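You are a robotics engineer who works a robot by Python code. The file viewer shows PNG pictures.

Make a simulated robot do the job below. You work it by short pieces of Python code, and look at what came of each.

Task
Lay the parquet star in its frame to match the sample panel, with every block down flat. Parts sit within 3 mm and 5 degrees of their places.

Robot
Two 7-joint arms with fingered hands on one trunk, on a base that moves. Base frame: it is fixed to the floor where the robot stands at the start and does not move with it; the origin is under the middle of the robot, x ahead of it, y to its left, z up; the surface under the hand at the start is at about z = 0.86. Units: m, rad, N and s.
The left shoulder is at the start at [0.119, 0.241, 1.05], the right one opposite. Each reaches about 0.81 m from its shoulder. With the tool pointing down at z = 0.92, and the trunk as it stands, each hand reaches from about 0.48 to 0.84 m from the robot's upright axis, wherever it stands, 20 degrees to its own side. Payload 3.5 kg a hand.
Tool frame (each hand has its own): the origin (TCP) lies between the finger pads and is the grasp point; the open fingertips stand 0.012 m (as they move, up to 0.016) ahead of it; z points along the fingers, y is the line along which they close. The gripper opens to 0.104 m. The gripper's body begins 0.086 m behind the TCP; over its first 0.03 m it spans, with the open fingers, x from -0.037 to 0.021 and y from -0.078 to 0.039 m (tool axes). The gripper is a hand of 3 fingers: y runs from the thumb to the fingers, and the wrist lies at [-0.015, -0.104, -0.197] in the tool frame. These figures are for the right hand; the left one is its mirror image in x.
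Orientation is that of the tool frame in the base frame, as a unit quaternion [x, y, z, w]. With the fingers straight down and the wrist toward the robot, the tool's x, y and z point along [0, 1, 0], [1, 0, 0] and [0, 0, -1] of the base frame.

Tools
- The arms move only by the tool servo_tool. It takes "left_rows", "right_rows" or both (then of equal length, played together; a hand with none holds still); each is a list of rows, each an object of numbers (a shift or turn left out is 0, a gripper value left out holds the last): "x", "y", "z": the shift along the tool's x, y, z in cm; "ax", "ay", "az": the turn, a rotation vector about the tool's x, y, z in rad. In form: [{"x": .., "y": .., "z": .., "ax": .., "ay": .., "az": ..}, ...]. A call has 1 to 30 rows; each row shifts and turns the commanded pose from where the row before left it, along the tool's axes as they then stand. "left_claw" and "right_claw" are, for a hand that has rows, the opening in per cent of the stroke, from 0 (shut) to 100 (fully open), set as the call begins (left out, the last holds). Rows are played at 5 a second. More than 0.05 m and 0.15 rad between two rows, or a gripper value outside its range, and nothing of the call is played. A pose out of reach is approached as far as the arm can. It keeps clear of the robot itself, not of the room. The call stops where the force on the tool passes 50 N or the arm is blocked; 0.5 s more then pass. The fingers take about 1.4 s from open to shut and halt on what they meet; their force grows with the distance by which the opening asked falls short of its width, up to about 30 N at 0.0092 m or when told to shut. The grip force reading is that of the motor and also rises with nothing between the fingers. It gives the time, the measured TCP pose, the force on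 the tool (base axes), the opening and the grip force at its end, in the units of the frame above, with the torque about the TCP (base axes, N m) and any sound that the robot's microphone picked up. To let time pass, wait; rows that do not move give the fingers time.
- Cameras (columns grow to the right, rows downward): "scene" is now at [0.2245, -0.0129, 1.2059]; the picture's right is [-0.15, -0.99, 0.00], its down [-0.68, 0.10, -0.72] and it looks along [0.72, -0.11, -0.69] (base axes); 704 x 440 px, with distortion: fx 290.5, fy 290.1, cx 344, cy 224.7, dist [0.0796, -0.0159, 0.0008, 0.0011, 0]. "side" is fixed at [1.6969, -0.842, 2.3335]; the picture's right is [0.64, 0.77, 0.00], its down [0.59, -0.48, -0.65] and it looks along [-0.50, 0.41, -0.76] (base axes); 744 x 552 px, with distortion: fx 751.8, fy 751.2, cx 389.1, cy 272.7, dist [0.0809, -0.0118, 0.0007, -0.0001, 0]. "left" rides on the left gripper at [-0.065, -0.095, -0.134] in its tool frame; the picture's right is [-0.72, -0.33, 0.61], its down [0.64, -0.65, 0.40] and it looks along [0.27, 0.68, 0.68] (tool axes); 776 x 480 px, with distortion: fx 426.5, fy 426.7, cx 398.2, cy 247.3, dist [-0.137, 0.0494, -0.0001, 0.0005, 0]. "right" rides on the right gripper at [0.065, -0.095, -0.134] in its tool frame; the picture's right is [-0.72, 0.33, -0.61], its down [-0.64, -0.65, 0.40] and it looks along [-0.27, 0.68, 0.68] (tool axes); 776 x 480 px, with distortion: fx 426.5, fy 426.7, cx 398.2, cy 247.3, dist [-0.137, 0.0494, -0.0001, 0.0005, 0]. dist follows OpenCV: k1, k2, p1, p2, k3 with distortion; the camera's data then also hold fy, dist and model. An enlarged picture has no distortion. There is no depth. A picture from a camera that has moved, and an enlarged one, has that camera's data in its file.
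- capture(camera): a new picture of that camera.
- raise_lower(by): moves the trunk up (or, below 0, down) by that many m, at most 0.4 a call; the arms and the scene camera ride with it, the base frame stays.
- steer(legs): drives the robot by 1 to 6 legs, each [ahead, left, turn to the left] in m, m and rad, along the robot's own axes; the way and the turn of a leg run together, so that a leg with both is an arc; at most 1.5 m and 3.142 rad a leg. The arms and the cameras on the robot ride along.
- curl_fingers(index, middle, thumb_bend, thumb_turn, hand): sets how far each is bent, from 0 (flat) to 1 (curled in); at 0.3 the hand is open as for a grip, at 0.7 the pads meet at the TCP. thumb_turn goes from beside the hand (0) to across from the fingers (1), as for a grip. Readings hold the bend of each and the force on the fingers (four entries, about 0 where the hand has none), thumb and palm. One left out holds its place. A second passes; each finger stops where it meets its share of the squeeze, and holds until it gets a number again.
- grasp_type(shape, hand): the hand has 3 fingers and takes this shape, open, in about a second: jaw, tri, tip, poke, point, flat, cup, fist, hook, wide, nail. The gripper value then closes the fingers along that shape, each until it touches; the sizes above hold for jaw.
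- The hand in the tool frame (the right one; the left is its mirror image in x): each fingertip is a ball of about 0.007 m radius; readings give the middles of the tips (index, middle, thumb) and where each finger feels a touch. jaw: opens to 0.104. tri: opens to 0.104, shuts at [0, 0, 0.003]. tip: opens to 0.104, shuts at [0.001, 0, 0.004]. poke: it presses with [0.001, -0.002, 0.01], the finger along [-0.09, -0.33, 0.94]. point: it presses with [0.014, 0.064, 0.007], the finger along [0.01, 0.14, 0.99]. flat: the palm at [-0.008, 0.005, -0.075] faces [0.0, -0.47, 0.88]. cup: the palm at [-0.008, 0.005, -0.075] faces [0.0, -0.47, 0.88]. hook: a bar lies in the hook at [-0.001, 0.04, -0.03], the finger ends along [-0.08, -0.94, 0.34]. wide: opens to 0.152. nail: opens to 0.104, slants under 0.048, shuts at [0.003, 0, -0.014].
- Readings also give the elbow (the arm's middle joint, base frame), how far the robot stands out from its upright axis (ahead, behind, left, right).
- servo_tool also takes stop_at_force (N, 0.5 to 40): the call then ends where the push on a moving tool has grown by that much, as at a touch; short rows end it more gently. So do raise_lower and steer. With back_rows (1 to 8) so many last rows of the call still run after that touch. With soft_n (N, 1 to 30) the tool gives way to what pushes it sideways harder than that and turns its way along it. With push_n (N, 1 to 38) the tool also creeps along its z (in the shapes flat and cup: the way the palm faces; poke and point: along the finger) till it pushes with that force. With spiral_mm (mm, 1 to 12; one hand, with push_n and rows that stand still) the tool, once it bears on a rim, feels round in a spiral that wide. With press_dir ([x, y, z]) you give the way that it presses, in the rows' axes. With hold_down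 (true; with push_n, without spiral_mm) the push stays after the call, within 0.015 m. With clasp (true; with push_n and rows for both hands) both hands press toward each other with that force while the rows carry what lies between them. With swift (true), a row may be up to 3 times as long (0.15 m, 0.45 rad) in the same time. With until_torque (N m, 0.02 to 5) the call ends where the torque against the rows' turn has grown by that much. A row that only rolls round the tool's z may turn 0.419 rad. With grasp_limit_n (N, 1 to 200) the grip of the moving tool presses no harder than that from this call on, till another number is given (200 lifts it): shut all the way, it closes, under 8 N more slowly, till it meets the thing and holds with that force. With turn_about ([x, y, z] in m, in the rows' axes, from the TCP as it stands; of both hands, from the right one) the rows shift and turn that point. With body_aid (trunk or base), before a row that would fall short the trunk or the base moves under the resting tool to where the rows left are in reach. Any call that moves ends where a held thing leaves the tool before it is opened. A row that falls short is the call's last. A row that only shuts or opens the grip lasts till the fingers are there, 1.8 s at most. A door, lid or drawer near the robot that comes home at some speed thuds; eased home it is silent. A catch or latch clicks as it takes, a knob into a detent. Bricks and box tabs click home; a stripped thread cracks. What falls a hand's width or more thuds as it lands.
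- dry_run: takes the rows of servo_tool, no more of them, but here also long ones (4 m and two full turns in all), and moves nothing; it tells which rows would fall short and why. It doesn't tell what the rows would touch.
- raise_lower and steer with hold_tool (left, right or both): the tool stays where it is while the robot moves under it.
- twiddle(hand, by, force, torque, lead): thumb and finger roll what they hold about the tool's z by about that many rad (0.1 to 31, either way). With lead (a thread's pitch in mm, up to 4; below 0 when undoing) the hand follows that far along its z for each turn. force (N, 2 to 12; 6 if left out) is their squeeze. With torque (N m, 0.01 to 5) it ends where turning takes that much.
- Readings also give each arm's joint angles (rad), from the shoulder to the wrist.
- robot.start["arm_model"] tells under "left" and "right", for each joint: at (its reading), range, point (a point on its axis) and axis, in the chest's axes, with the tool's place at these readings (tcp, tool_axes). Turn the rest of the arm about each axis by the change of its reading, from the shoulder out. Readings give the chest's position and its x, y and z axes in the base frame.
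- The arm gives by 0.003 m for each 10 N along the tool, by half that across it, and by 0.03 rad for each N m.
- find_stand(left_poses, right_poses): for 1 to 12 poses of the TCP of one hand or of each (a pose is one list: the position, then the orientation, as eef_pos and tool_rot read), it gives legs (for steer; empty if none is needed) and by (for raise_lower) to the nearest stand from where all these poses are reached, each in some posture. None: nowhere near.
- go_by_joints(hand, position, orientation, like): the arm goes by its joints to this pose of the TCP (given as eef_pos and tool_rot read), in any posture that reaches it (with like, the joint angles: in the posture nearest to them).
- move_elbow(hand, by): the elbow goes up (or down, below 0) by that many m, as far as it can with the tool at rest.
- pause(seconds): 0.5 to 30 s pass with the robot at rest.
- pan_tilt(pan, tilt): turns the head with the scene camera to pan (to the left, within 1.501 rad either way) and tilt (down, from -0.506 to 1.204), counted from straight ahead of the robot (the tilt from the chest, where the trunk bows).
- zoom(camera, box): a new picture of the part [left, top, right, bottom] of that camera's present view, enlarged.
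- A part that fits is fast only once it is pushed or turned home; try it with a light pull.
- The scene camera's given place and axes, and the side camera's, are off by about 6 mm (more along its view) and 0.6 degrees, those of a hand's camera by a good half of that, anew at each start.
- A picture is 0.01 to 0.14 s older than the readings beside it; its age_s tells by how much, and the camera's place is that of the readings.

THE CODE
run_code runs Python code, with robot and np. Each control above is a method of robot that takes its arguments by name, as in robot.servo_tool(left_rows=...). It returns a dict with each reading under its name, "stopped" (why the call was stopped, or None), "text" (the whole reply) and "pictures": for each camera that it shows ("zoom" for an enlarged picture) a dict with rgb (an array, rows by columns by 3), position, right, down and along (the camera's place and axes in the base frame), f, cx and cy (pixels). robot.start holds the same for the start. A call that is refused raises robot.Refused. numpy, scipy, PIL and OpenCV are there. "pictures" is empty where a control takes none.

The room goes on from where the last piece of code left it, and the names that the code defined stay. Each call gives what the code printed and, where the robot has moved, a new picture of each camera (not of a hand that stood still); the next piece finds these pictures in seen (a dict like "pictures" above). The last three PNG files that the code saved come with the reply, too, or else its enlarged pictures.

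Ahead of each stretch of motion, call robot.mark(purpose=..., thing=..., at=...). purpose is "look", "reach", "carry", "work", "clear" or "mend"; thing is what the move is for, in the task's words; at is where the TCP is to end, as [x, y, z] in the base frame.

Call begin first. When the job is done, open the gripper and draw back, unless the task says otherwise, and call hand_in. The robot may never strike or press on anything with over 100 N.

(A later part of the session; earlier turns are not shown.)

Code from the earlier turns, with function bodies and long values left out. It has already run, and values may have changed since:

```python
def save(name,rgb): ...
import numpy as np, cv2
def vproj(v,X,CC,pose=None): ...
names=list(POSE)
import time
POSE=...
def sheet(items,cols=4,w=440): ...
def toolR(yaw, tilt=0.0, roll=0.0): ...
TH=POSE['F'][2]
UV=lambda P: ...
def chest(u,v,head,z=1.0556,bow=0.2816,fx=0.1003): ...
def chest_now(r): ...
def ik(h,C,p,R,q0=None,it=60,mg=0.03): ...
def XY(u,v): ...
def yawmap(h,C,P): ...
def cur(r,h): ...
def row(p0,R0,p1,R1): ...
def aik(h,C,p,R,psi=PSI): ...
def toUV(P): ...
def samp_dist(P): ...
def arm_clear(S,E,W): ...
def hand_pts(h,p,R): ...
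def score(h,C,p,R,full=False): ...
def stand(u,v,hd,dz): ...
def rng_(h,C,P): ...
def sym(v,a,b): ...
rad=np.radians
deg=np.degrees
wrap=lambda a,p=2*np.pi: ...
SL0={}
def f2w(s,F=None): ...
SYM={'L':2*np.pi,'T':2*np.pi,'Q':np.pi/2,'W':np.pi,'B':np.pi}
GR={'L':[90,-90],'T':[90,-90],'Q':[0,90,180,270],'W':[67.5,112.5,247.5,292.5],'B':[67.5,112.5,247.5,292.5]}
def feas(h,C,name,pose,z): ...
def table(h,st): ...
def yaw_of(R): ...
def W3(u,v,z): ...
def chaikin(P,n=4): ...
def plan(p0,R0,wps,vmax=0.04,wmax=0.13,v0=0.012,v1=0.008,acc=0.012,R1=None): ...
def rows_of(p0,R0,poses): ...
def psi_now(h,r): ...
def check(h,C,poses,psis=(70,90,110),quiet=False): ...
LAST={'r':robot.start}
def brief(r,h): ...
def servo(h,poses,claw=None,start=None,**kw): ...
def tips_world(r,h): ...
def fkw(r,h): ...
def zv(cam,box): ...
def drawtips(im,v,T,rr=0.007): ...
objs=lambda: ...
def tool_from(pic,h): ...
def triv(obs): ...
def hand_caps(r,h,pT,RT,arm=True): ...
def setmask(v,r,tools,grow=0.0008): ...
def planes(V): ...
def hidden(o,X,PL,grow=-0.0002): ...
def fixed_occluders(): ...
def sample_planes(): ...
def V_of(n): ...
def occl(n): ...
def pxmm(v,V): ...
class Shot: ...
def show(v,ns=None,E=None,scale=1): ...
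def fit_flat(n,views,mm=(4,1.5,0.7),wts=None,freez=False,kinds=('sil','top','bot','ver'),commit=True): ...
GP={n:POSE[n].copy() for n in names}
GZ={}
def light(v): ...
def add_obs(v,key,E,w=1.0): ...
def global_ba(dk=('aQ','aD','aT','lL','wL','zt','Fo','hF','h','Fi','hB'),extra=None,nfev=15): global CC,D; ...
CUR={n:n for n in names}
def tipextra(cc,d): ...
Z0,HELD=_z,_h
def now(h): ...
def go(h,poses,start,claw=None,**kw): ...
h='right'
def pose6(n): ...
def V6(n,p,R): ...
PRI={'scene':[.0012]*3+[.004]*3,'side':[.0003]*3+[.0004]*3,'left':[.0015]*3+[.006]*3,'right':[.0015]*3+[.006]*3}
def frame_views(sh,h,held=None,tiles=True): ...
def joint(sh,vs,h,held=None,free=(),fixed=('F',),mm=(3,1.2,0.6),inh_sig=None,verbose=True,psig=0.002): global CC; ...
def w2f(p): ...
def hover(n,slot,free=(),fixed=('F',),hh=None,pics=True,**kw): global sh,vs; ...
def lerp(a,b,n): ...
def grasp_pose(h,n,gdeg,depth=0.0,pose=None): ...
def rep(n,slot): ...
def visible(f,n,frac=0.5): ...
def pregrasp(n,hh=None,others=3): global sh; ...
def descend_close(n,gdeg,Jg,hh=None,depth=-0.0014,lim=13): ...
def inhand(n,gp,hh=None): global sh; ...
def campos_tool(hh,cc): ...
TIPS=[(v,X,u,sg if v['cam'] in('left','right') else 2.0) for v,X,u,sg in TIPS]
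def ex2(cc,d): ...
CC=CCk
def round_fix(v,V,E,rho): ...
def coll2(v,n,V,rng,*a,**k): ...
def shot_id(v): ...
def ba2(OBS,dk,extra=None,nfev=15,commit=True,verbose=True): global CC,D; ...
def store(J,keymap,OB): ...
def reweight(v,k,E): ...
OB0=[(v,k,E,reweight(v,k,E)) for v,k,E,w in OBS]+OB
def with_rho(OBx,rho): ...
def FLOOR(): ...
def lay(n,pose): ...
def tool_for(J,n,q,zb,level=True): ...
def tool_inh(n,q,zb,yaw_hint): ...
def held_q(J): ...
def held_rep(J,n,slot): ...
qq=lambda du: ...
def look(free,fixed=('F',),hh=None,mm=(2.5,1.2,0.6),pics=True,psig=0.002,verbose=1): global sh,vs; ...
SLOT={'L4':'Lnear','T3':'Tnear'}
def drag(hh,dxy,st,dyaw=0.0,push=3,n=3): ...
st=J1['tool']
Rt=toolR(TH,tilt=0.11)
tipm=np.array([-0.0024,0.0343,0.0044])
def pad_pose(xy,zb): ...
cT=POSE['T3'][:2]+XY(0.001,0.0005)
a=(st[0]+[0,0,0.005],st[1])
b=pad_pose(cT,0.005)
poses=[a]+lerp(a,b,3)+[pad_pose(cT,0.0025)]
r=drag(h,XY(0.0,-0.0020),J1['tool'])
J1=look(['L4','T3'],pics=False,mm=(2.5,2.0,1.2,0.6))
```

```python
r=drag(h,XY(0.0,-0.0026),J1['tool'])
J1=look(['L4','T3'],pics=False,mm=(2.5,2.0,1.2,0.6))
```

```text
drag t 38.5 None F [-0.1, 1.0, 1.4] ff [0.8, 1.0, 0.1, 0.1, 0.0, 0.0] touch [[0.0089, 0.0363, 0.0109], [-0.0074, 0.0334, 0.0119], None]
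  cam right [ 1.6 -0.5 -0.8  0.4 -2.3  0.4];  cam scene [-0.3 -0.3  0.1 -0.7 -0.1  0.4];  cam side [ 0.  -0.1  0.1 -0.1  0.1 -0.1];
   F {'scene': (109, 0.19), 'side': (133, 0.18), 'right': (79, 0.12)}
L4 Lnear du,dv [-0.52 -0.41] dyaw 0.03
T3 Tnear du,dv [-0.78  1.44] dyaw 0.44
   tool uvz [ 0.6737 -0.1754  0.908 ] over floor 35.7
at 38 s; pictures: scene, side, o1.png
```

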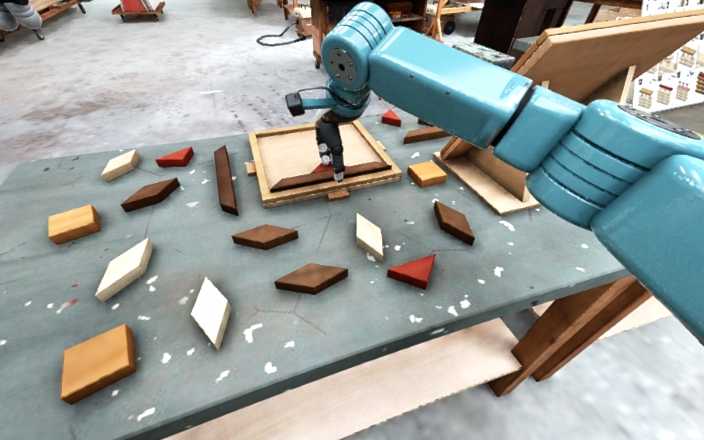

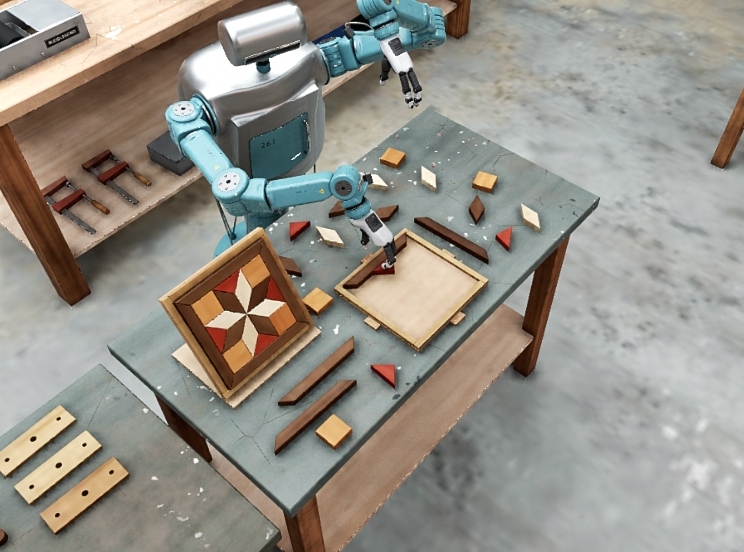

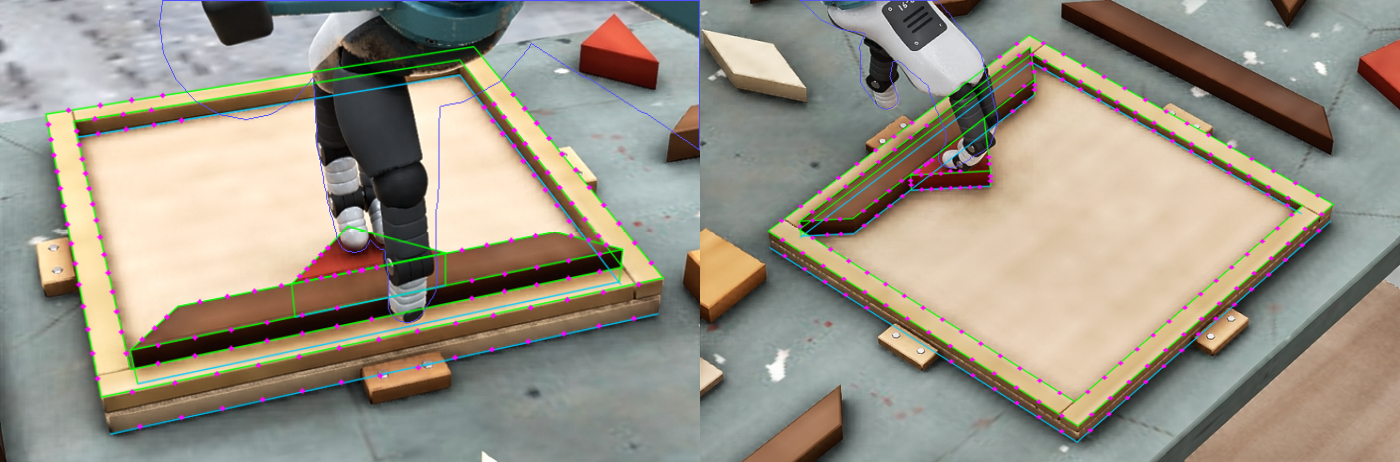

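```python
def stand(u,v,hd,dz):
    bow=max(0,0.2816-1.07*dz); return chest(u,v,np.radians(hd),1.0556+dz,bow,0.36*np.sin(bow))
def hand_pts(h,p,R):
    s=1 if h=='left' else -1
    L=np.array([[s*.002,0.04,-0.03,.022],[0,-0.04,-0.04,.016],[s*.005,0.015,-0.09,.034],[0,-0.035,-0.085,.022],[s*.01,-0.03,-0.115,.036],[s*.012,-0.06,-0.14,.04],[s*.015,-0.104,-0.197,.055],[-s*0.065,-0.095,-0.134,.022],[-s*0.05,-0.11,-0.17,.02]])
    return p+L[:,:3]@R.T,L[:,3]
PS2=np.radians([60,75,90,105,120])
def score(h,C,p,R,full=False):
    a=aik(h,C,p,R,psi=PS2)
    if a is None: return -1
    q,mg,E,W,d,S=a; cl=arm_clear(S,E,W); hp,hr=hand_pts(h,p,R); hc=(samp_dist(hp)-hr).min()
    return min(mg[1:].max(),(cl[1:4].min()+0.02)*5,(0.583-d)*8,hc*12)
todo=[n for n in names[:-1] if n not in Z0]
def table(h,st,ns=None,slots=None,thr=0.06):
    C=stand(*st); ns=ns or todo
    pk={n:feas(h,C,n,POSE[n],0.885) for n in ns}
    sl={s:feas(h,C,s,f2w(SL0[s]),0.905) for s in (slots or SL0) if s not in SLOT.values()}
    out={}
    for n in pk:
        for s in sl:
            if s[0]!=n[0]: continue
            best=None
            for g,a in pk[n].items():
                for g2,b in sl[s].items():
                    if abs(wrap(rad(g-g2),SYM[n[0]]))>1e-3: continue
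                    y0=wrap(POSE[n][2]+rad(g)-TH); y1=wrap(f2w(SL0[s])[2]+rad(g2)-TH); dy=abs(wrap(y1-y0)); m=min(a,b)
                    if m>thr and dy<rad(125):
                        c=min(m,0.3)-0.1*dy
                        if best is None or c>best[0]: best=(c,float(round(m,2)),round(deg(y0)),round(deg(y1)),g)
            if best: out.setdefault(n,{})[s]=best[1:]
    return out
t0=time.time(); RES={}
for dz in(0.1,0.15,0.2):
  for hd in(-30,-45,-60,-75):
    for u in(0.06,0.115):
      for v_ in np.arange(-0.50,0.06,0.05):
        st=(u,float(round(v_,2)),hd,dz); RES[st]=table('left',st)
print(time.time()-t0)
need=['L2','L3','T4','Q4']
for k,o in RES.items():
    if all(n in o for n in need): print(k,len(o),' '.join('%s:%d'%(n,len(x)) for n,x in o.items()),'| min',min(max(a[0] for a in o[n].values()) for n in need))
print()
need=['W1','T1','B1','Q2','W2','Q1']
for k,o in RES.items():
    if all(n in o for n in need) and len(o)>=12: print(k,len(o),' '.join('%s:%d'%(n,len(x)) for n,x in o.items()))
```

```text
29.90403914451599
(0.115, -0.35, -60, 0.1) 13 T1:2 B1:4 Q2:4 B2:4 W4:4 Q3:4 T4:2 Q4:4 W2:4 W3:4 Q1:4 L2:1 L3:2 | min 0.09
(0.115, -0.3, -60, 0.1) 14 T1:2 B1:4 Q2:4 L1:2 B2:4 W4:4 Q3:4 T4:2 Q4:4 W2:4 W3:4 Q1:4 L2:1 L3:2 | min 0.07
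(0.115, -0.3, -75, 0.1) 11 T1:2 B1:4 B2:4 W4:2 Q3:4 T4:2 Q4:4 W2:4 W3:4 L2:2 L3:2 | min 0.12
(0.115, -0.25, -75, 0.1) 12 T1:2 B1:4 Q2:4 L1:2 B2:4 W4:4 Q3:4 T4:2 Q4:4 W2:4 L2:1 L3:2 | min 0.12
(0.115, -0.4, -75, 0.2) 12 L1:1 B2:3 W4:3 B4:3 Q3:4 T4:1 Q4:4 W2:4 W3:4 Q1:4 L2:1 L3:3 | min 0.08

(0.06, -0.2, -30, 0.1) 13 W1:4 T1:3 B1:4 Q2:4 L1:2 B2:3 B3:2 W4:3 T2:1 B4:4 W2:4 W3:3 Q1:4
(0.06, -0.15, -30, 0.1) 13 W1:4 T1:2 B1:4 Q2:4 L1:1 B2:3 B3:2 W4:3 T2:2 B4:4 W2:4 W3:3 Q1:4
(0.06, -0.1, -30, 0.1) 12 W1:3 T1:1 B1:4 Q2:3 B2:3 B3:2 W4:3 T2:2 B4:4 W2:3 W3:2 Q1:3
(0.115, -0.3, -30, 0.1) 15 W1:4 T1:3 B1:4 Q2:4 L1:2 B2:4 B3:3 W4:4 T2:2 B4:4 Q3:4 W2:4 W3:4 Q1:4 L2:2
(0.115, -0.25, -30, 0.1) 15 W1:4 T1:3 B1:4 Q2:4 L1:2 B2:3 B3:3 W4:4 T2:2 B4:4 Q3:4 W2:4 W3:4 Q1:4 L2:2
(0.115, -0.2, -30, 0.1) 14 W1:4 T1:3 B1:4 Q2:4 L1:2 B2:3 B3:3 W4:4 T2:2 B4:4 Q3:3 W2:4 W3:3 Q1:4
(0.115, -0.15, -30, 0.1) 12 W1:4 T1:3 B1:4 Q2:4 L1:2 B2:1 B3:3 W4:4 T2:1 B4:4 W2:4 Q1:4
(0.06, -0.2, -45, 0.1) 14 W1:4 T1:3 B1:4 Q2:4 L1:2 B2:4 B3:3 W4:4 T2:2 B4:4 Q3:3 W2:4 W3:4 Q1:4
(0.06, -0.15, -45, 0.1) 14 W1:4 T1:3 B1:4 Q2:4 L1:2 B2:1 B3:3 W4:4 T2:1 B4:4 Q3:2 W2:4 W3:3 Q1:4
(0.06, -0.1, -45, 0.1) 13 W1:4 T1:3 B1:4 Q2:4 L1:2 B2:2 B3:3 W4:4 T2:1 B4:4 W2:4 W3:3 Q1:4
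(0.06, -0.0, -45, 0.1) 12 W1:3 T1:1 B1:4 Q2:3 L1:1 B3:2 W4:3 T2:2 B4:4 W2:3 W3:2 Q1:2
(0.115, -0.3, -45, 0.1) 13 W1:4 T1:2 B1:4 Q2:4 L1:2 B2:4 W4:3 Q3:4 W2:4 W3:4 Q1:4 L2:2 L3:2
(0.115, -0.2, -45, 0.1) 13 W1:4 T1:3 B1:4 Q2:4 L1:2 W4:4 T2:2 B4:4 Q3:4 W2:4 W3:4 Q1:4 L2:2
(0.115, -0.15, -45, 0.1) 14 W1:4 T1:3 B1:4 Q2:4 L1:2 B2:4 W4:4 T2:1 B4:4 Q3:4 W2:4 W3:3 Q1:4 L2:1
(0.115, -0.1, -45, 0.1) 13 W1:4 T1:3 B1:4 Q2:4 L1:2 B2:2 B3:3 W4:4 T2:1 B4:4 Q3:4 W2:4 Q1:4
(0.06, -0.15, -60, 0.1) 14 W1:4 T1:2 B1:4 Q2:4 L1:2 B3:3 W4:4 T2:2 B4:4 Q3:4 W2:4 W3:4 Q1:4 L2:2
(0.06, -0.1, -60, 0.1) 13 W1:4 T1:3 B1:4 Q2:4 L1:2 B3:3 W4:4 T2:2 B4:4 Q3:4 W2:4 W3:3 Q1:4
(0.06, -0.05, -60, 0.1) 13 W1:4 T1:3 B1:4 Q2:4 L1:2 B2:1 B3:3 W4:4 T2:1 B4:4 W2:4 W3:3 Q1:4
(0.06, -0.0, -60, 0.1) 12 W1:4 T1:3 B1:4 Q2:4 L1:2 B2:1 B3:3 W4:4 T2:3 B4:4 W2:4 Q1:4
(0.06, 0.05, -60, 0.1) 12 W1:4 T1:3 B1:4 Q2:4 L1:2 B2:1 B3:3 W4:3 T2:3 B4:4 W2:3 Q1:3
(0.115, -0.25, -60, 0.1) 12 W1:3 T1:2 B1:4 Q2:4 L1:2 B2:4 Q3:4 W2:3 W3:4 Q1:4 L2:2 L3:2
(0.115, -0.1, -60, 0.1) 13 W1:3 T1:2 B1:4 Q2:4 L1:2 B2:3 W4:3 T2:1 B4:4 Q3:4 W2:4 Q1:4 L2:1
(0.115, -0.05, -60, 0.1) 12 W1:4 T1:3 B1:4 Q2:4 L1:2 B2:3 W4:4 T2:1 B4:4 Q3:4 W2:4 Q1:4
(0.06, -0.1, -75, 0.1) 14 W1:3 T1:2 B1:4 Q2:4 L1:2 B3:3 W4:3 T2:2 B4:4 Q3:4 W2:3 W3:3 Q1:4 L2:2
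(0.06, -0.05, -75, 0.1) 14 W1:4 T1:2 B1:4 Q2:4 L1:2 B3:3 W4:4 T2:2 B4:4 Q3:4 W2:4 W3:3 Q1:4 L2:2
(0.115, -0.25, -30, 0.15) 14 W1:4 T1:3 B1:4 Q2:4 L1:2 B2:4 B3:3 W4:4 T2:2 B4:4 Q3:2 W2:4 W3:4 Q1:4
(0.115, -0.2, -30, 0.15) 13 W1:4 T1:3 B1:4 Q2:4 L1:2 B2:2 B3:3 W4:4 T2:1 B4:4 W2:4 W3:3 Q1:4
(0.115, -0.15, -30, 0.15) 13 W1:4 T1:3 B1:4 Q2:4 L1:2 B2:1 B3:2 W4:4 T2:3 B4:4 W2:3 W3:3 Q1:4
(0.115, -0.1, -30, 0.15) 12 W1:3 T1:3 B1:4 Q2:4 L1:1 B3:2 W4:3 T2:3 B4:4 W2:3 W3:3 Q1:4
(0.115, -0.05, -30, 0.15) 12 W1:3 T1:1 B1:4 Q2:3 B2:3 B3:2 W4:3 T2:2 B4:4 W2:3 W3:2 Q1:2
(0.06, -0.15, -45, 0.15) 13 W1:4 T1:3 B1:4 Q2:4 L1:2 B2:3 B3:2 W4:3 T2:1 B4:4 W2:4 W3:3 Q1:4
(0.06, -0.1, -45, 0.15) 13 W1:4 T1:3 B1:4 Q2:4 L1:1 B2:1 B3:2 W4:3 T2:3 B4:4 W2:4 W3:3 Q1:4
(0.115, -0.25, -45, 0.15) 15 W1:4 T1:3 B1:4 Q2:4 L1:2 B2:4 B3:4 W4:4 T2:2 B4:4 Q3:4 W2:4 W3:4 Q1:4 L2:2
(0.115, -0.2, -45, 0.15) 15 W1:4 T1:3 B1:4 Q2:4 L1:2 B2:3 B3:3 W4:4 T2:2 B4:4 Q3:4 W2:4 W3:4 Q1:4 L2:2
(0.115, -0.15, -45, 0.15) 14 W1:4 T1:3 B1:4 Q2:4 L1:2 B2:3 B3:3 W4:4 T2:2 B4:4 Q3:4 W2:4 W3:3 Q1:4
(0.115, -0.1, -45, 0.15) 12 W1:4 T1:3 B1:4 Q2:4 L1:2 B2:2 B3:3 W4:4 T2:1 B4:4 W2:4 Q1:4
(0.06, -0.15, -60, 0.15) 15 W1:4 T1:3 B1:4 Q2:4 L1:2 B2:4 B3:3 W4:4 T2:2 B4:4 Q3:3 W2:4 W3:4 Q1:4 L2:2
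(0.06, -0.1, -60, 0.15) 13 W1:4 T1:3 B1:4 Q2:4 L1:2 B2:2 B3:3 W4:4 T2:1 B4:4 W2:4 W3:3 Q1:4
(0.06, -0.05, -60, 0.15) 13 W1:4 T1:3 B1:4 Q2:4 L1:2 B2:2 B3:3 W4:4 T2:1 B4:4 W2:4 W3:3 Q1:4
(0.06, -0.0, -60, 0.15) 13 W1:4 T1:3 B1:4 Q2:4 L1:2 B2:1 B3:2 W4:4 T2:3 B4:4 W2:3 W3:3 Q1:4
(0.06, 0.05, -60, 0.15) 13 W1:3 T1:1 B1:4 Q2:3 L1:1 B2:3 B3:2 W4:3 T2:2 B4:4 W2:3 W3:2 Q1:2
(0.115, -0.25, -60, 0.15) 13 W1:4 T1:3 B1:4 Q2:4 L1:2 B2:4 W4:3 Q3:4 W2:4 W3:4 Q1:4 L2:2 L3:3
(0.115, -0.2, -60, 0.15) 14 W1:4 T1:2 B1:4 Q2:4 L1:2 B2:4 B3:4 W4:3 B4:4 Q3:4 W2:4 W3:4 Q1:4 L2:2
(0.115, -0.15, -60, 0.15) 14 W1:4 T1:3 B1:4 Q2:4 L1:2 B2:4 W4:4 T2:2 B4:4 Q3:4 W2:4 W3:3 Q1:4 L2:2
(0.115, -0.1, -60, 0.15) 14 W1:4 T1:3 B1:4 Q2:4 L1:2 B2:4 B3:3 W4:4 T2:2 B4:4 Q3:4 W2:4 W3:3 Q1:4
(0.06, -0.1, -75, 0.15) 15 W1:4 T1:3 B1:4 Q2:4 L1:2 B2:4 B3:3 W4:4 T2:2 B4:4 Q3:4 W2:4 W3:3 Q1:4 L2:2
(0.115, -0.2, -75, 0.15) 12 W1:4 T1:2 B1:4 Q2:4 L1:2 W4:4 Q3:4 W2:3 W3:4 Q1:4 L2:1 L3:2
(0.115, -0.2, -30, 0.2) 13 W1:4 T1:3 B1:4 Q2:4 L1:1 B2:4 B3:2 W4:3 T2:3 B4:4 W2:4 W3:3 Q1:4
(0.115, -0.15, -30, 0.2) 13 W1:3 T1:2 B1:4 Q2:4 L1:1 B2:4 B3:2 W4:3 T2:2 B4:4 W2:3 W3:3 Q1:4
(0.115, -0.1, -30, 0.2) 12 W1:3 T1:1 B1:4 Q2:3 B2:4 B3:3 W4:3 T2:2 B4:4 W2:3 W3:3 Q1:3
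(0.06, -0.1, -45, 0.2) 12 W1:3 T1:1 B1:4 Q2:3 B2:4 B3:2 W4:3 T2:2 B4:4 W2:3 W3:3 Q1:3
(0.115, -0.25, -45, 0.2) 15 W1:4 T1:3 B1:4 Q2:4 L1:2 B2:4 B3:3 W4:4 T2:2 B4:4 Q3:3 W2:4 W3:4 Q1:4 L2:2
(0.115, -0.2, -45, 0.2) 14 W1:4 T1:3 B1:4 Q2:4 L1:2 B2:4 B3:3 W4:4 T2:2 B4:4 Q3:3 W2:4 W3:4 Q1:4
(0.115, -0.15, -45, 0.2) 13 W1:4 T1:3 B1:4 Q2:4 L1:2 B2:4 B3:3 W4:4 T2:1 B4:4 W2:4 W3:4 Q1:4
(0.115, -0.1, -45, 0.2) 13 W1:4 T1:3 B1:4 Q2:4 L1:2 B2:2 B3:3 W4:4 T2:1 B4:4 W2:4 W3:3 Q1:4
(0.115, -0.05, -45, 0.2) 13 W1:3 T1:3 B1:4 Q2:4 L1:1 B2:4 B3:2 W4:3 T2:3 B4:4 W2:3 W3:3 Q1:4
(0.115, -0.0, -45, 0.2) 12 W1:3 T1:1 B1:4 Q2:3 B2:4 B3:2 W4:3 T2:2 B4:4 W2:3 W3:3 Q1:2
(0.06, -0.15, -60, 0.2) 13 W1:4 T1:3 B1:4 Q2:4 L1:2 B2:3 B3:2 W4:4 T2:1 B4:4 W2:4 W3:3 Q1:4
(0.06, -0.1, -60, 0.2) 13 W1:4 T1:3 B1:4 Q2:4 L1:2 B2:3 B3:2 W4:4 T2:1 B4:4 W2:4 W3:3 Q1:4
(0.06, -0.05, -60, 0.2) 13 W1:4 T1:3 B1:4 Q2:4 L1:2 B2:4 B3:2 W4:3 T2:3 B4:4 W2:4 W3:3 Q1:4
(0.06, -0.0, -60, 0.2) 12 W1:3 T1:1 B1:4 Q2:3 B2:4 B3:2 W4:3 T2:2 B4:4 W2:3 W3:3 Q1:3
(0.115, -0.2, -60, 0.2) 15 W1:4 T1:3 B1:4 Q2:4 L1:2 B2:4 B3:4 W4:4 T2:2 B4:4 Q3:4 W2:4 W3:4 Q1:4 L2:2
(0.115, -0.15, -60, 0.2) 15 W1:4 T1:3 B1:4 Q2:4 L1:2 B2:4 B3:3 W4:4 T2:2 B4:4 Q3:4 W2:4 W3:3 Q1:4 L2:2
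(0.115, -0.1, -60, 0.2) 14 W1:4 T1:3 B1:4 Q2:4 L1:2 B2:3 B3:3 W4:4 T2:2 B4:4 Q3:4 W2:4 W3:3 Q1:4
(0.115, -0.0, -60, 0.2) 13 W1:4 T1:3 B1:4 Q2:4 L1:2 B2:2 B3:3 W4:4 T2:1 B4:4 W2:4 W3:3 Q1:3
(0.115, 0.05, -60, 0.2) 13 W1:3 T1:3 B1:4 Q2:4 L1:2 B2:3 B3:3 W4:4 T2:3 B4:4 W2:4 W3:3 Q1:3
(0.06, -0.1, -75, 0.2) 14 W1:4 T1:3 B1:4 Q2:4 L1:2 B2:4 B3:3 W4:4 T2:2 B4:4 Q3:3 W2:4 W3:3 Q1:4
(0.06, 0.05, -75, 0.2) 13 W1:4 T1:3 B1:4 Q2:4 L1:1 B2:4 B3:2 W4:3 T2:3 B4:4 W2:3 W3:3 Q1:2
(0.115, -0.2, -75, 0.2) 14 W1:4 T1:3 B1:4 Q2:4 L1:2 B3:4 W4:4 T2:2 B4:4 Q3:4 W2:4 W3:3 Q1:4 L2:2
at 38 s; pictures: none, as the robot has not moved
```

```python
def job_score(C,n,s,yaws=None,h='left'):
    best=(-9,)
    for g in GR[n[0]]:
        y0=wrap(POSE[n][2]+rad(g)-TH)
        if yaws is not None and abs(wrap(y0-rad(yaws)))>0.3: continue
        a=score(h,C,np.r_[POSE[n][:2],0.885],toolR(y0+TH))
        if a<=best[0]: continue
        w=f2w(SL0[s])
        for k in range(int(round(2*np.pi/SYM[n[0]]))):
            y1=wrap(w[2]+rad(g)+k*SYM[n[0]]-TH)
            if abs(wrap(y1-y0))>rad(125): continue
            b=score(h,C,np.r_[w[:2],0.905],toolR(y1+TH))
            if min(a,b)>best[0]: best=(round(float(min(a,b)),3),round(float(a),2),round(float(b),2),round(deg(y0)),round(deg(y1)))
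    return best
opts={'B':[('L2','Lright'),('L3','Lleft')],'C':[('L2','Lleft'),('L3','Lright')],'A':[('L2','Lleft'),('L3','Lfar')],'D':[('L2','Lright'),('L3','Lfar')]}
out=[]
for dz in(0.06,0.1,0.14,0.18):
  for hd in(-58,-66,-74,-82):
    for v_ in np.arange(-0.44,-0.2,0.03):
        st=(0.12,float(round(v_,2)),hd,dz); C=stand(*st)
        base=[job_score(C,'T4','Tright'),job_score(C,'Q4','Q225'),job_score(C,'Q3','Q135')]
        for o,js in opts.items():
            sc=base+[job_score(C,*j) for j in js]; out.append((min(s_[0] for s_ in sc),o,st,sc))
for o in opts:
    for x_ in sorted([a for a in out if a[1]==o],reverse=True)[:3]: print(x_)
```

```text
(0.101, 'B', (0.12, -0.44, -66, 0.18), [(0.101, 0.1, 0.12, 87, 90), (0.103, 0.1, 0.33, 0, 0), (0.168, 0.17, 0.19, -179, -90), (0.128, 0.13, 0.13, -1, 90), (0.213, 0.21, 0.27, -2, 90)])
(0.099, 'B', (0.12, -0.41, -66, 0.18), [(0.099, 0.1, 0.13, 87, 90), (0.142, 0.14, 0.32, 0, 0), (0.226, 0.23, 0.23, -179, -90), (0.103, 0.15, 0.1, -1, 90), (0.209, 0.24, 0.21, -2, 90)])
(0.074, 'B', (0.12, -0.35, -74, 0.18), [(0.074, 0.07, 0.1, 87, 90), (0.183, 0.18, 0.27, 0, 0), (0.168, 0.17, 0.24, -179, -90), (0.079, 0.18, 0.08, -1, 90), (0.162, 0.27, 0.16, -2, 90)])
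(0.186, 'C', (0.12, -0.29, -58, 0.06), [(0.186, 0.19, 0.45, -93, -90), (0.224, 0.22, 0.44, 0, -90), (0.226, 0.23, 0.25, -179, -90), (0.194, 0.21, 0.19, -1, -90), (0.257, 0.26, 0.48, -2, -90)])
(0.154, 'C', (0.12, -0.29, -66, 0.1), [(0.154, 0.15, 0.46, -93, -90), (0.244, 0.24, 0.39, 0, -90), (0.226, 0.23, 0.26, -179, -90), (0.209, 0.21, 0.21, -1, -90), (0.275, 0.28, 0.5, -2, -90)])
(0.154, 'C', (0.12, -0.32, -66, 0.1), [(0.163, 0.16, 0.43, -93, -90), (0.241, 0.24, 0.36, 0, -90), (0.154, 0.15, 0.22, -179, -90), (0.167, 0.2, 0.17, -1, -90), (0.274, 0.27, 0.46, -2, -90)])
(0.186, 'A', (0.12, -0.29, -58, 0.06), [(0.186, 0.19, 0.45, -93, -90), (0.224, 0.22, 0.44, 0, -90), (0.226, 0.23, 0.25, -179, -90), (0.194, 0.21, 0.19, -1, -90), (0.257, 0.26, 0.59, -2, 0)])
(0.154, 'A', (0.12, -0.29, -66, 0.1), [(0.154, 0.15, 0.46, -93, -90), (0.244, 0.24, 0.39, 0, -90), (0.226, 0.23, 0.26, -179, -90), (0.209, 0.21, 0.21, -1, -90), (0.275, 0.28, 0.47, -2, 0)])
(0.154, 'A', (0.12, -0.32, -66, 0.1), [(0.163, 0.16, 0.43, -93, -90), (0.241, 0.24, 0.36, 0, -90), (0.154, 0.15, 0.22, -179, -90), (0.167, 0.2, 0.17, -1, -90), (0.274, 0.27, 0.43, -2, 0)])
(0.101, 'D', (0.12, -0.44, -66, 0.18), [(0.101, 0.1, 0.12, 87, 90), (0.103, 0.1, 0.33, 0, 0), (0.168, 0.17, 0.19, -179, -90), (0.128, 0.13, 0.13, -1, 90), (0.213, 0.21, 0.41, -2, 0)])
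(0.099, 'D', (0.12, -0.41, -66, 0.18), [(0.099, 0.1, 0.13, 87, 90), (0.142, 0.14, 0.32, 0, 0), (0.226, 0.23, 0.23, -179, -90), (0.103, 0.15, 0.1, -1, 90), (0.242, 0.24, 0.43, -2, 0)])
(0.083, 'D', (0.12, -0.29, -58, 0.1), [(0.083, 0.08, 0.51, -93, -90), (0.084, 0.08, 0.5, 0, -90), (0.226, 0.23, 0.31, -179, -90), (0.099, 0.21, 0.1, -1, 90), (0.248, 0.25, 0.67, -2, 0)])
at 38 s; pictures: none, as the robot has not moved
```

```python
stR=J1['tool']; stL=now('left')
pr=plan(*stR,[np.r_[stR[0][:2],0.96,TH],np.r_[0.56,-0.16,1.08,0.05],np.r_[0.50,-0.25,1.14,0.0]],v0=0.01,v1=0.01)
pl=plan(*stL,[np.r_[0.543,0.458,1.05,rad(57)]],v0=0.01,v1=0.01,vmax=0.033)
print(len(pr),len(pl)); n=max(len(pr),len(pl)); pr+=[pr[-1]]*(n-len(pr)); pl+=[pl[-1]]*(n-len(pl))
check('right',chest_now(r),pr,psis=(100,115)); check('left',chest_now(r),pl,psis=(100,115))
rr,rl=rows_of(*stR,pr),rows_of(*stL,pl)
d=robot.dry_run(left_rows=rl,right_rows=rr)['text']; print(d)
if 'every row is in reach' in d:
    robot.mark(purpose='clear',thing='red triangle',at=[0.50,-0.25,1.14])
    r=robot.servo_tool(left_rows=rl,right_rows=rr,left_claw=45); LAST['r']=r
    brief(r,'right'); brief(r,'left')
```

```text
12 12
12 rows; hand-sample 0.095; reach 0.396..0.523 margin [0.25 0.04] arm clear [0.093 0.084]
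12 rows; hand-sample 0.514; reach 0.384..0.427 margin [ 0.07 -0.14] arm clear [0.173 0.129]
every row is in reach
left fingertips at the last pose, as now bent (base frame): [[0.58, 0.505, 1.047], [0.567, 0.515, 1.046], [0.512, 0.41, 1.048]]
right fingertips at the last pose, as now bent (base frame): [[0.535, -0.244, 1.135], [0.535, -0.26, 1.134], [0.464, -0.249, 1.135]]
t 41.3 stop None | p [ 0.4995 -0.2491  1.1379] uv [ 0.4518 -0.3278] yaw -9.62 tilt [0.08 0.24] F [0.3, 0.3, -0.2] gap 0.0549 grip 0.1 elb [ 0.211 -0.501  1.167] psi 106
t 41.3 stop None | p [0.5453 0.4603 1.0494] uv [0.6136 0.3644] yaw 47.29 tilt [ 0.01 -0.36] F [0.0, -0.1, 1.0] gap 0.0472 grip 0.1 elb [0.327 0.454 1.137] psi 97
at 41 s; pictures: scene, right, left, side
```

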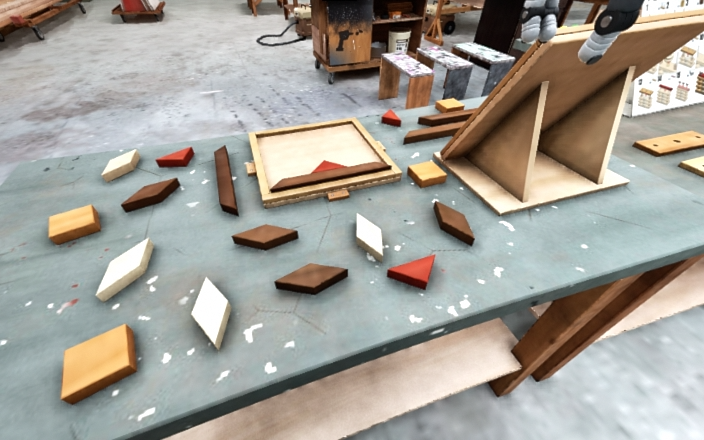

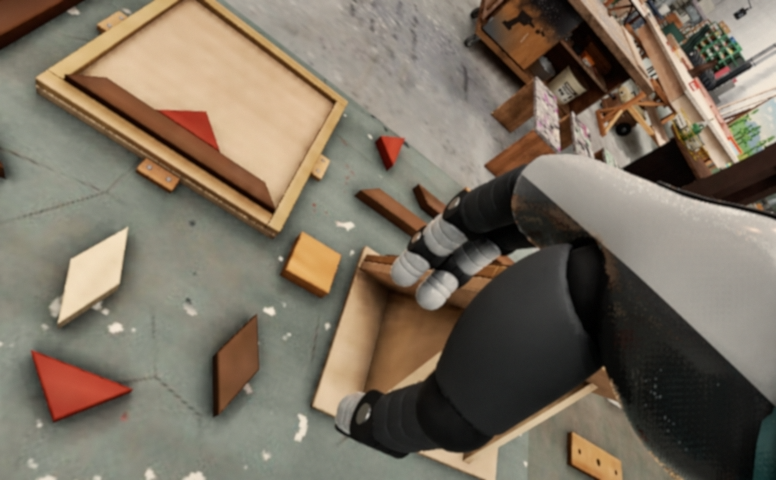

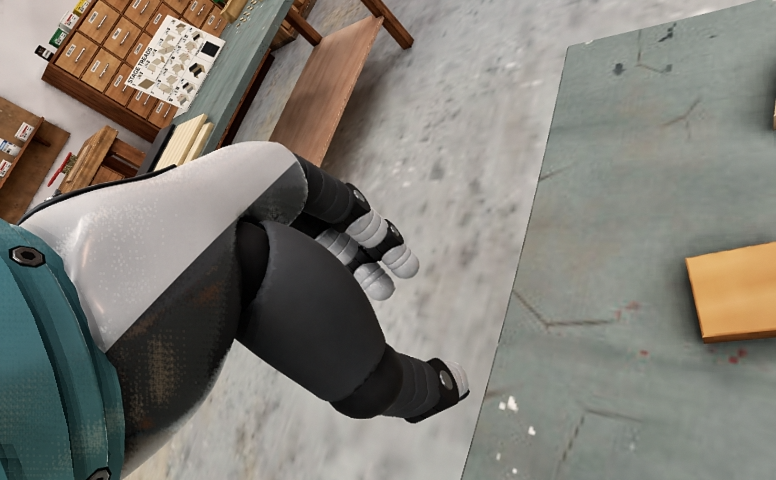

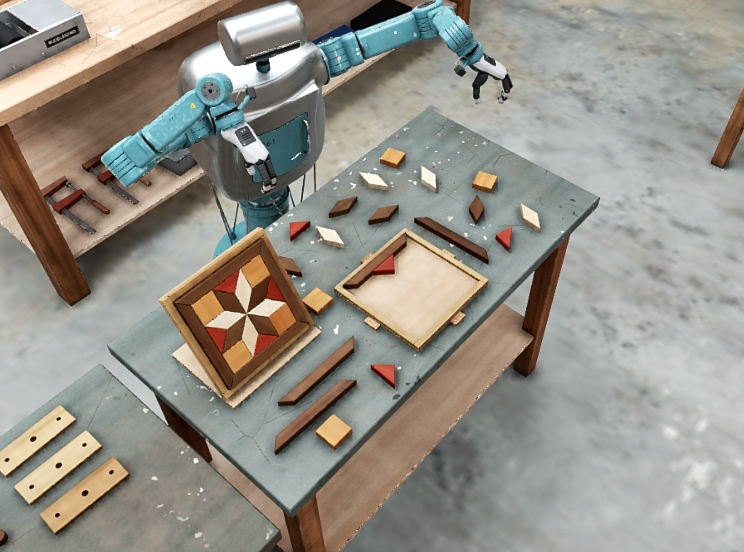

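```python
sh=Shot(r,['right','left']); vs=frame_views(sh,None)+[sh.on('right',V_of('F'),margin=1.05)]
Jc=joint(sh,vs,'right',free=['L4','T3'],verbose=2); rep('L4','Lnear'); rep('T3','Tnear')
GP['T3f']=POSE['T3'].copy(); GZ['T3f']=True; CUR['T3']='T3f'; GP['L4f']=POSE['L4'].copy()
store(Jc,{'F':'F','L4':'L4f','T3':'T3f'},OB0)
vl2=zv('left',[320,200,460,320]); TL2=sh.tools['left'][0]+np.array(r['left_fingertips'])@sh.tools['left'][1].T
save('o1.png',drawtips(np.ascontiguousarray(vl2['rgb']).copy(),vl2,TL2)); print(r['left_fingertips'],vproj(vl2,TL2,CC))
robot.mark(purpose='reach',thing='border strip',at=[float(POSE['L2'][0]),float(POSE['L2'][1]),0.882])
r=robot.raise_lower(by=0.075); print(r['stopped'],r['chest position'],r['chest axes'],r['left_eef_pos'],r['right_eef_pos'])
tx=XY(0.113,-0.29); hd0=r['robot x, y, heading']
assert r['right_eef_pos'][2]>1.19 and r['left_eef_pos'][2]>1.1
r=robot.steer(legs=[[float(tx[0]),float(tx[1]),0.0],[0.0,0.0,float(TH-rad(59))]]); LAST['r']=r
b=r['robot x, y, heading']; print(r['stopped'],b,UV(b[:2]),deg(b[2]-TH),r['chest position']); brief(r,'left')
```

```text
cam right [ 1.8 -0.1 -1.1 -0.4 -0.8 -0.8];  cam scene [-0.3 -0.   0.2 -0.4 -0.2  0.2];  cam side [ 0.  -0.  -0.   0.  -0.  -0.1];
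   F {'scene': (150, 0.12), 'side': (137, 0.26), 'right': (126, 0.22)}
   L4 {'scene': (32, 0.08), 'side': (46, 0.07), 'right': (32, 0.08)}
   T3 {'scene': (24, 0.12), 'side': (35, 0.17), 'right': (20, 0.08)}
L4 Lnear du,dv [-0.82 -0.3 ] dyaw 0.08
T3 Tnear du,dv [-0.96  1.24] dyaw 0.34
[[-0.006, 0.0297, 0.0039], [0.0103, 0.0302, 0.0039], [-0.0004, -0.0314, 0.0036]] [[452.1281 263.0093]
 [353.4736 344.5816]
 [626.4439 739.472 ]]
None [0.0673, -0.0007, 1.1393] [[0.9821, 0.0, -0.1881], [0.0, 1.0, 0.0], [0.1881, 0.0, 0.9821]] [0.5444, 0.4608, 1.1226] [0.5017, -0.2489, 1.2123]
None [0.1593, -0.2695, -0.854] [[ 0.1128 -0.292 ]] -58.393193179758654 [0.1993, -0.3191, 1.1386]
t 47.2 stop None | p [ 0.8592 -0.3748  1.1255] uv [ 0.7859 -0.511 ] yaw -1.44 tilt [-0.09  0.08] F [0.2, 0.2, 0.9] gap 0.0472 grip 0.0 elb [ 0.66  -0.259  1.172] psi 112
at 47 s; pictures: scene, right, left, side, o1.png
```

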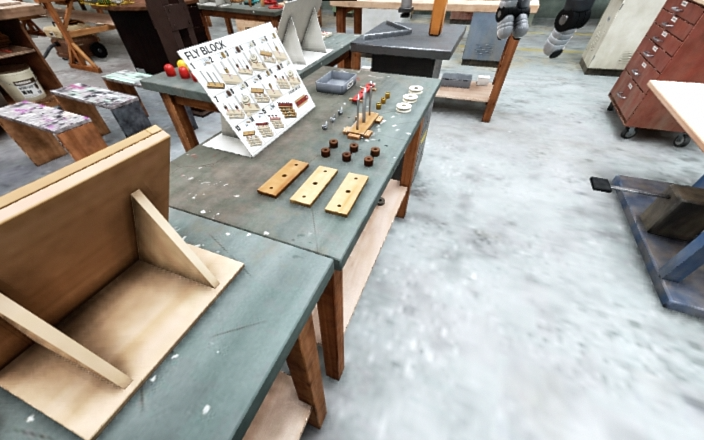

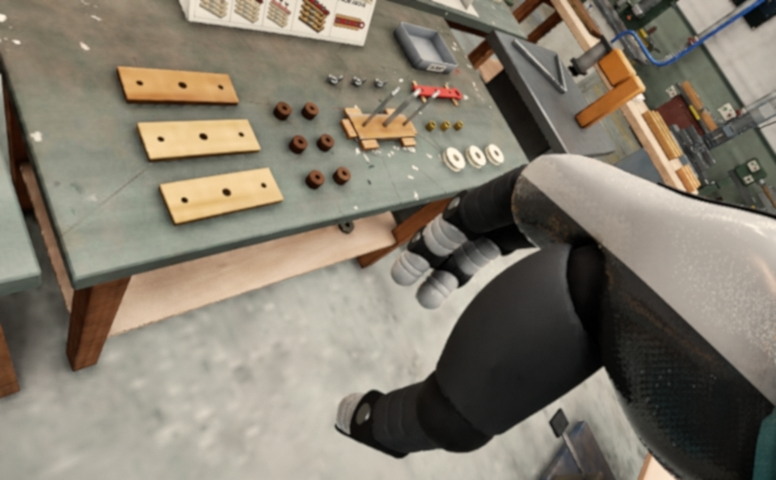

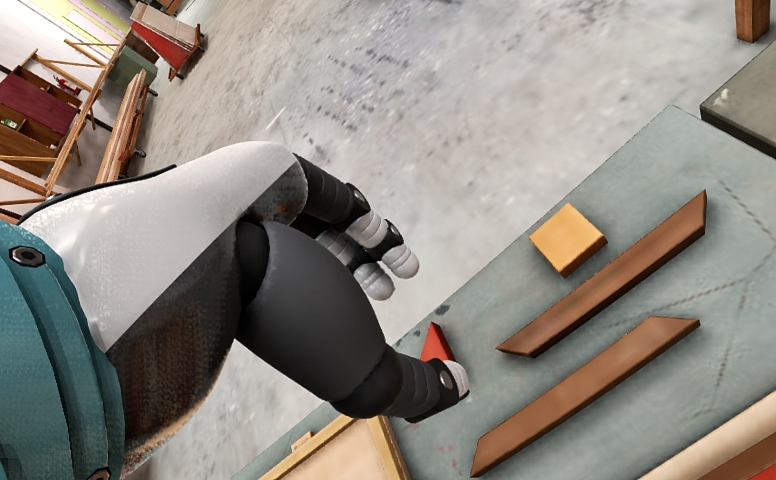

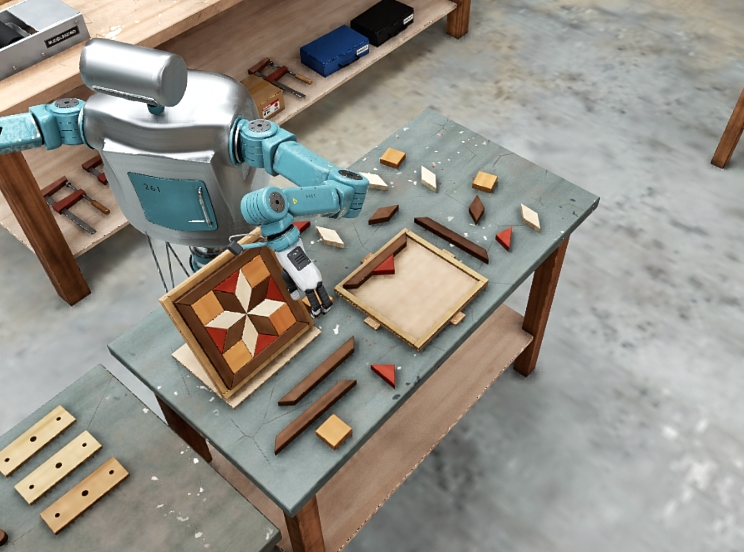

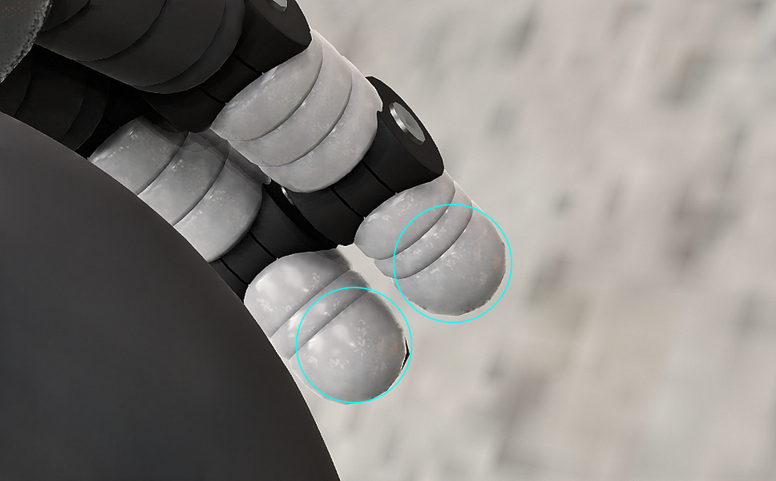

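```python
h='left'
robot.mark(purpose='look',thing='frame',at=[float(a) for a in r['left_eef_pos']])
r=robot.pan_tilt(pan=1.40,tilt=0.66); LAST['r']=r
sh=Shot(r,['left'])
vs=[sh.on('left',V_of(n)) for n in('L2','L3','Q4')]+[sh.box('left',[230,380,430,480])]
PRI['left']=[.004]*3+[.01]*3
Jc=joint(sh,vs,'left',fixed=['L2','L3','Q4','F'],mm=(6,3,1.2,0.6),verbose=2)
save('o1.png',sheet(Jc['ims'],2,600)); save('o2.png',show(sh.full['scene'],None,None,2))
print(toUV(Jc['tool'][0]),toUV(sh.tools['left'][0]),toUV(r['left_eef_pos']))
```

```text
cam left [-1.2  1.3  0.8  5.   1.  -1.6];
   L2 {'left': (72, 0.1)}
   L3 {'left': (86, 0.12)}
   Q4 {'left': (78, 0.1)}
   F {'left': (31, 0.13)}
[[ 0.7841 -0.5116  1.1251]] [[ 0.7834 -0.5128  1.1253]] [[ 0.7856 -0.5113  1.1256]]
at 49 s; pictures: scene, side, o1.png, o2.png
```

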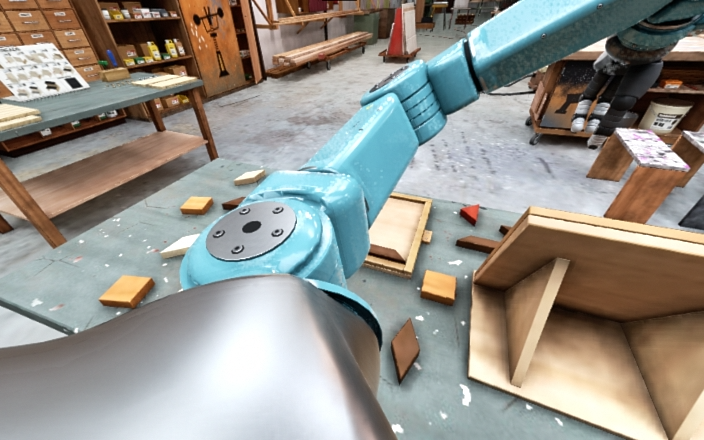

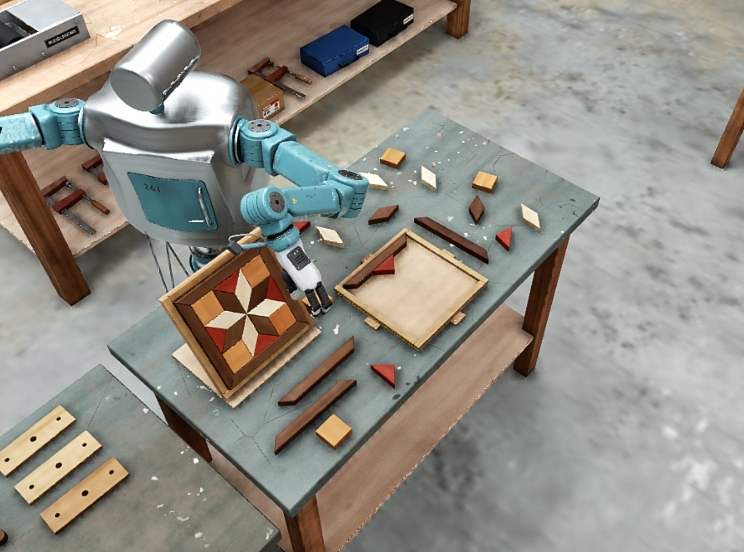

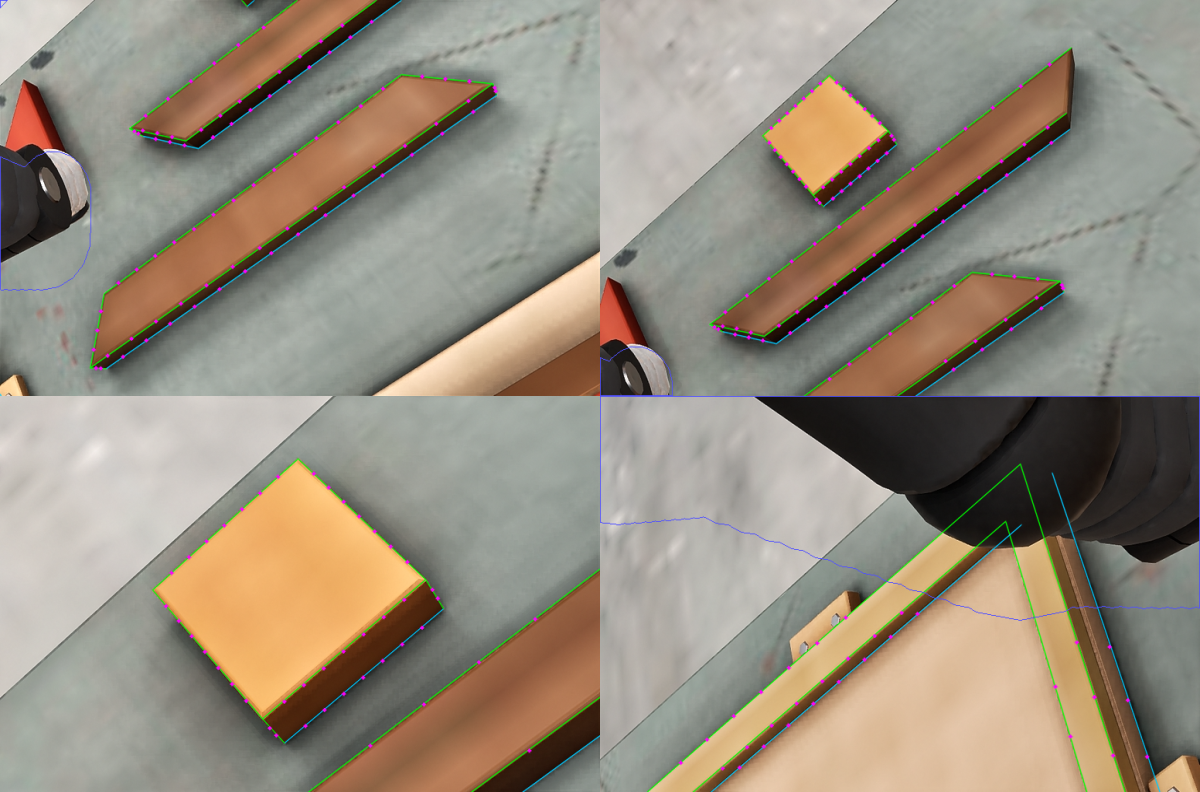

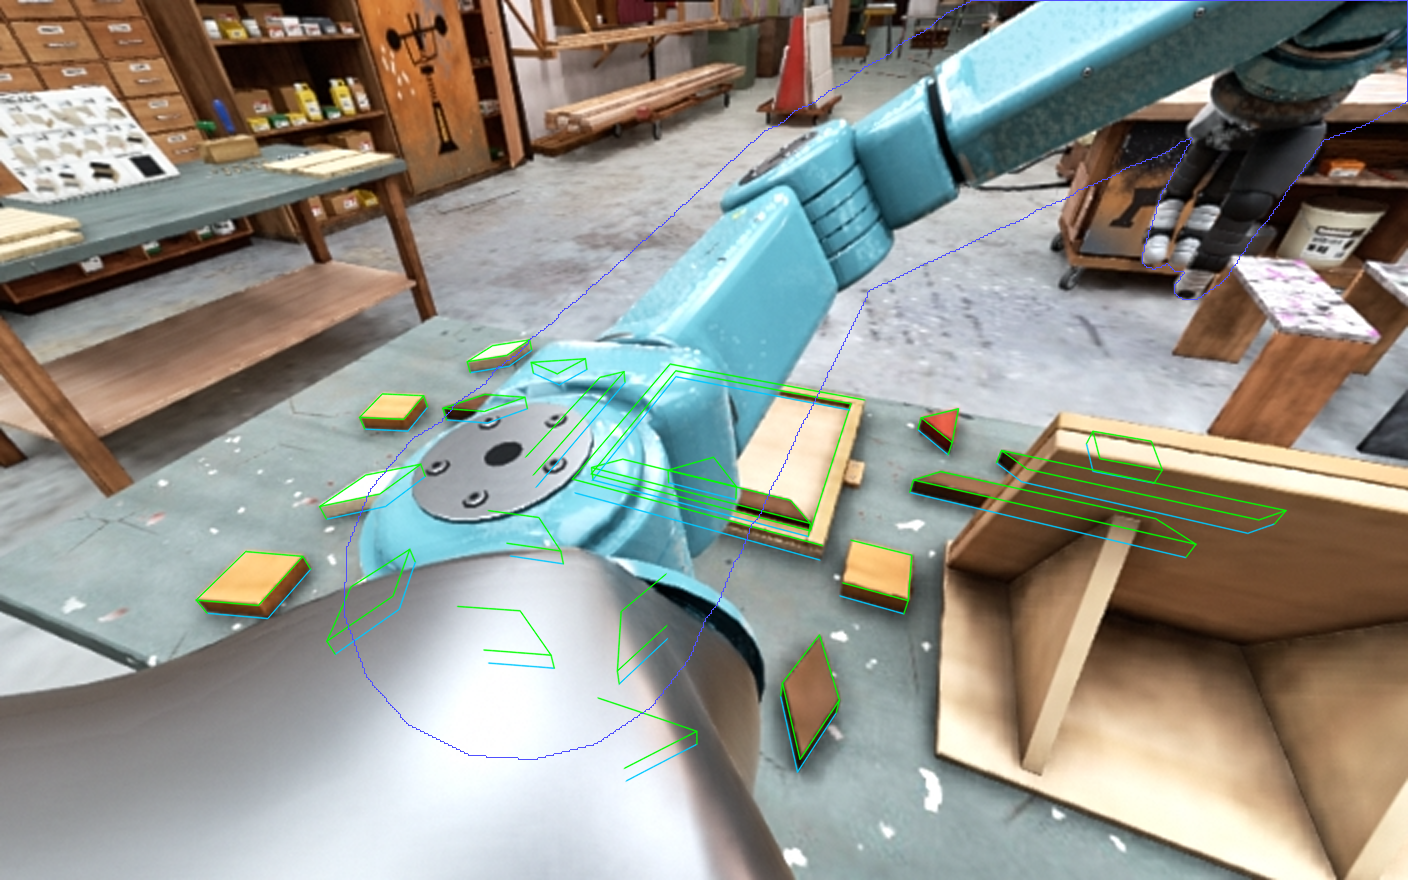

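```python
PRI['left']=[.0018]*3+[.007]*3
store(Jc,{n:CUR[n] for n in('L2','L3','Q4','F')},OB0)
TIPS+= [(light(vl2),TL2[0],(449,259),0.4),(light(vl2),TL2[1],(352,346),0.4)]
g,Rg,w=grasp_pose(h,'L2',90); yg=yaw_of(Rg); st=Jc['tool']
poses=plan(*st,[np.r_[g[:2],1.0,yg],np.r_[g[:2],0.905,yg]],v0=0.012,v1=0.008)
check(h,chest_now(r),poses,psis=(75,90,105,120))
robot.mark(purpose='reach',thing='border strip',at=[float(a) for a in g])
r=go(h,poses,st)
Jg=pregrasp('L2')
```

```text
9 rows; hand-sample 0.054; reach 0.418..0.447 margin [ 0.26  0.25  0.08 -0.07] arm clear [0.043 0.039 0.029 0.015]
t 51.4 stop None | uvz [ 0.7984 -0.5053  0.9052] yaw -0.82 tilt [-0.06  0.28] F [0.3, -0.6, 0.5] gap 0.0472 grip 0.0 elb [ 0.663 -0.21   1.107] psi 93 chest z 1.1361
   err uvz mm [ 0.66 -0.6   0.22] deg [ 0.29 -0.02 -0.1 ] tips [[-0.006, 0.0297, 0.0039], [0.0103, 0.0302, 0.0039], [-0.0004, -0.0314, 0.0036]] ff [0.1, 0.0, 0.1, 0.0, 0.1, 0.0]
  cam left [-1.8 -0.2  0.9  1.   3.6 -1.3];
   L2 {'left': (36, 0.04)}
   Q4 {'left': (58, 0.17)}
   L2 moved [ 0.92 -0.4 ] 0.02 tool [ 0.8006 -0.5045  0.9054] cam [ 0.7984 -0.5053  0.9052] eef [ 0.7997 -0.5042  0.9049]
at 51 s; pictures: scene, left, side, o1.png
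```

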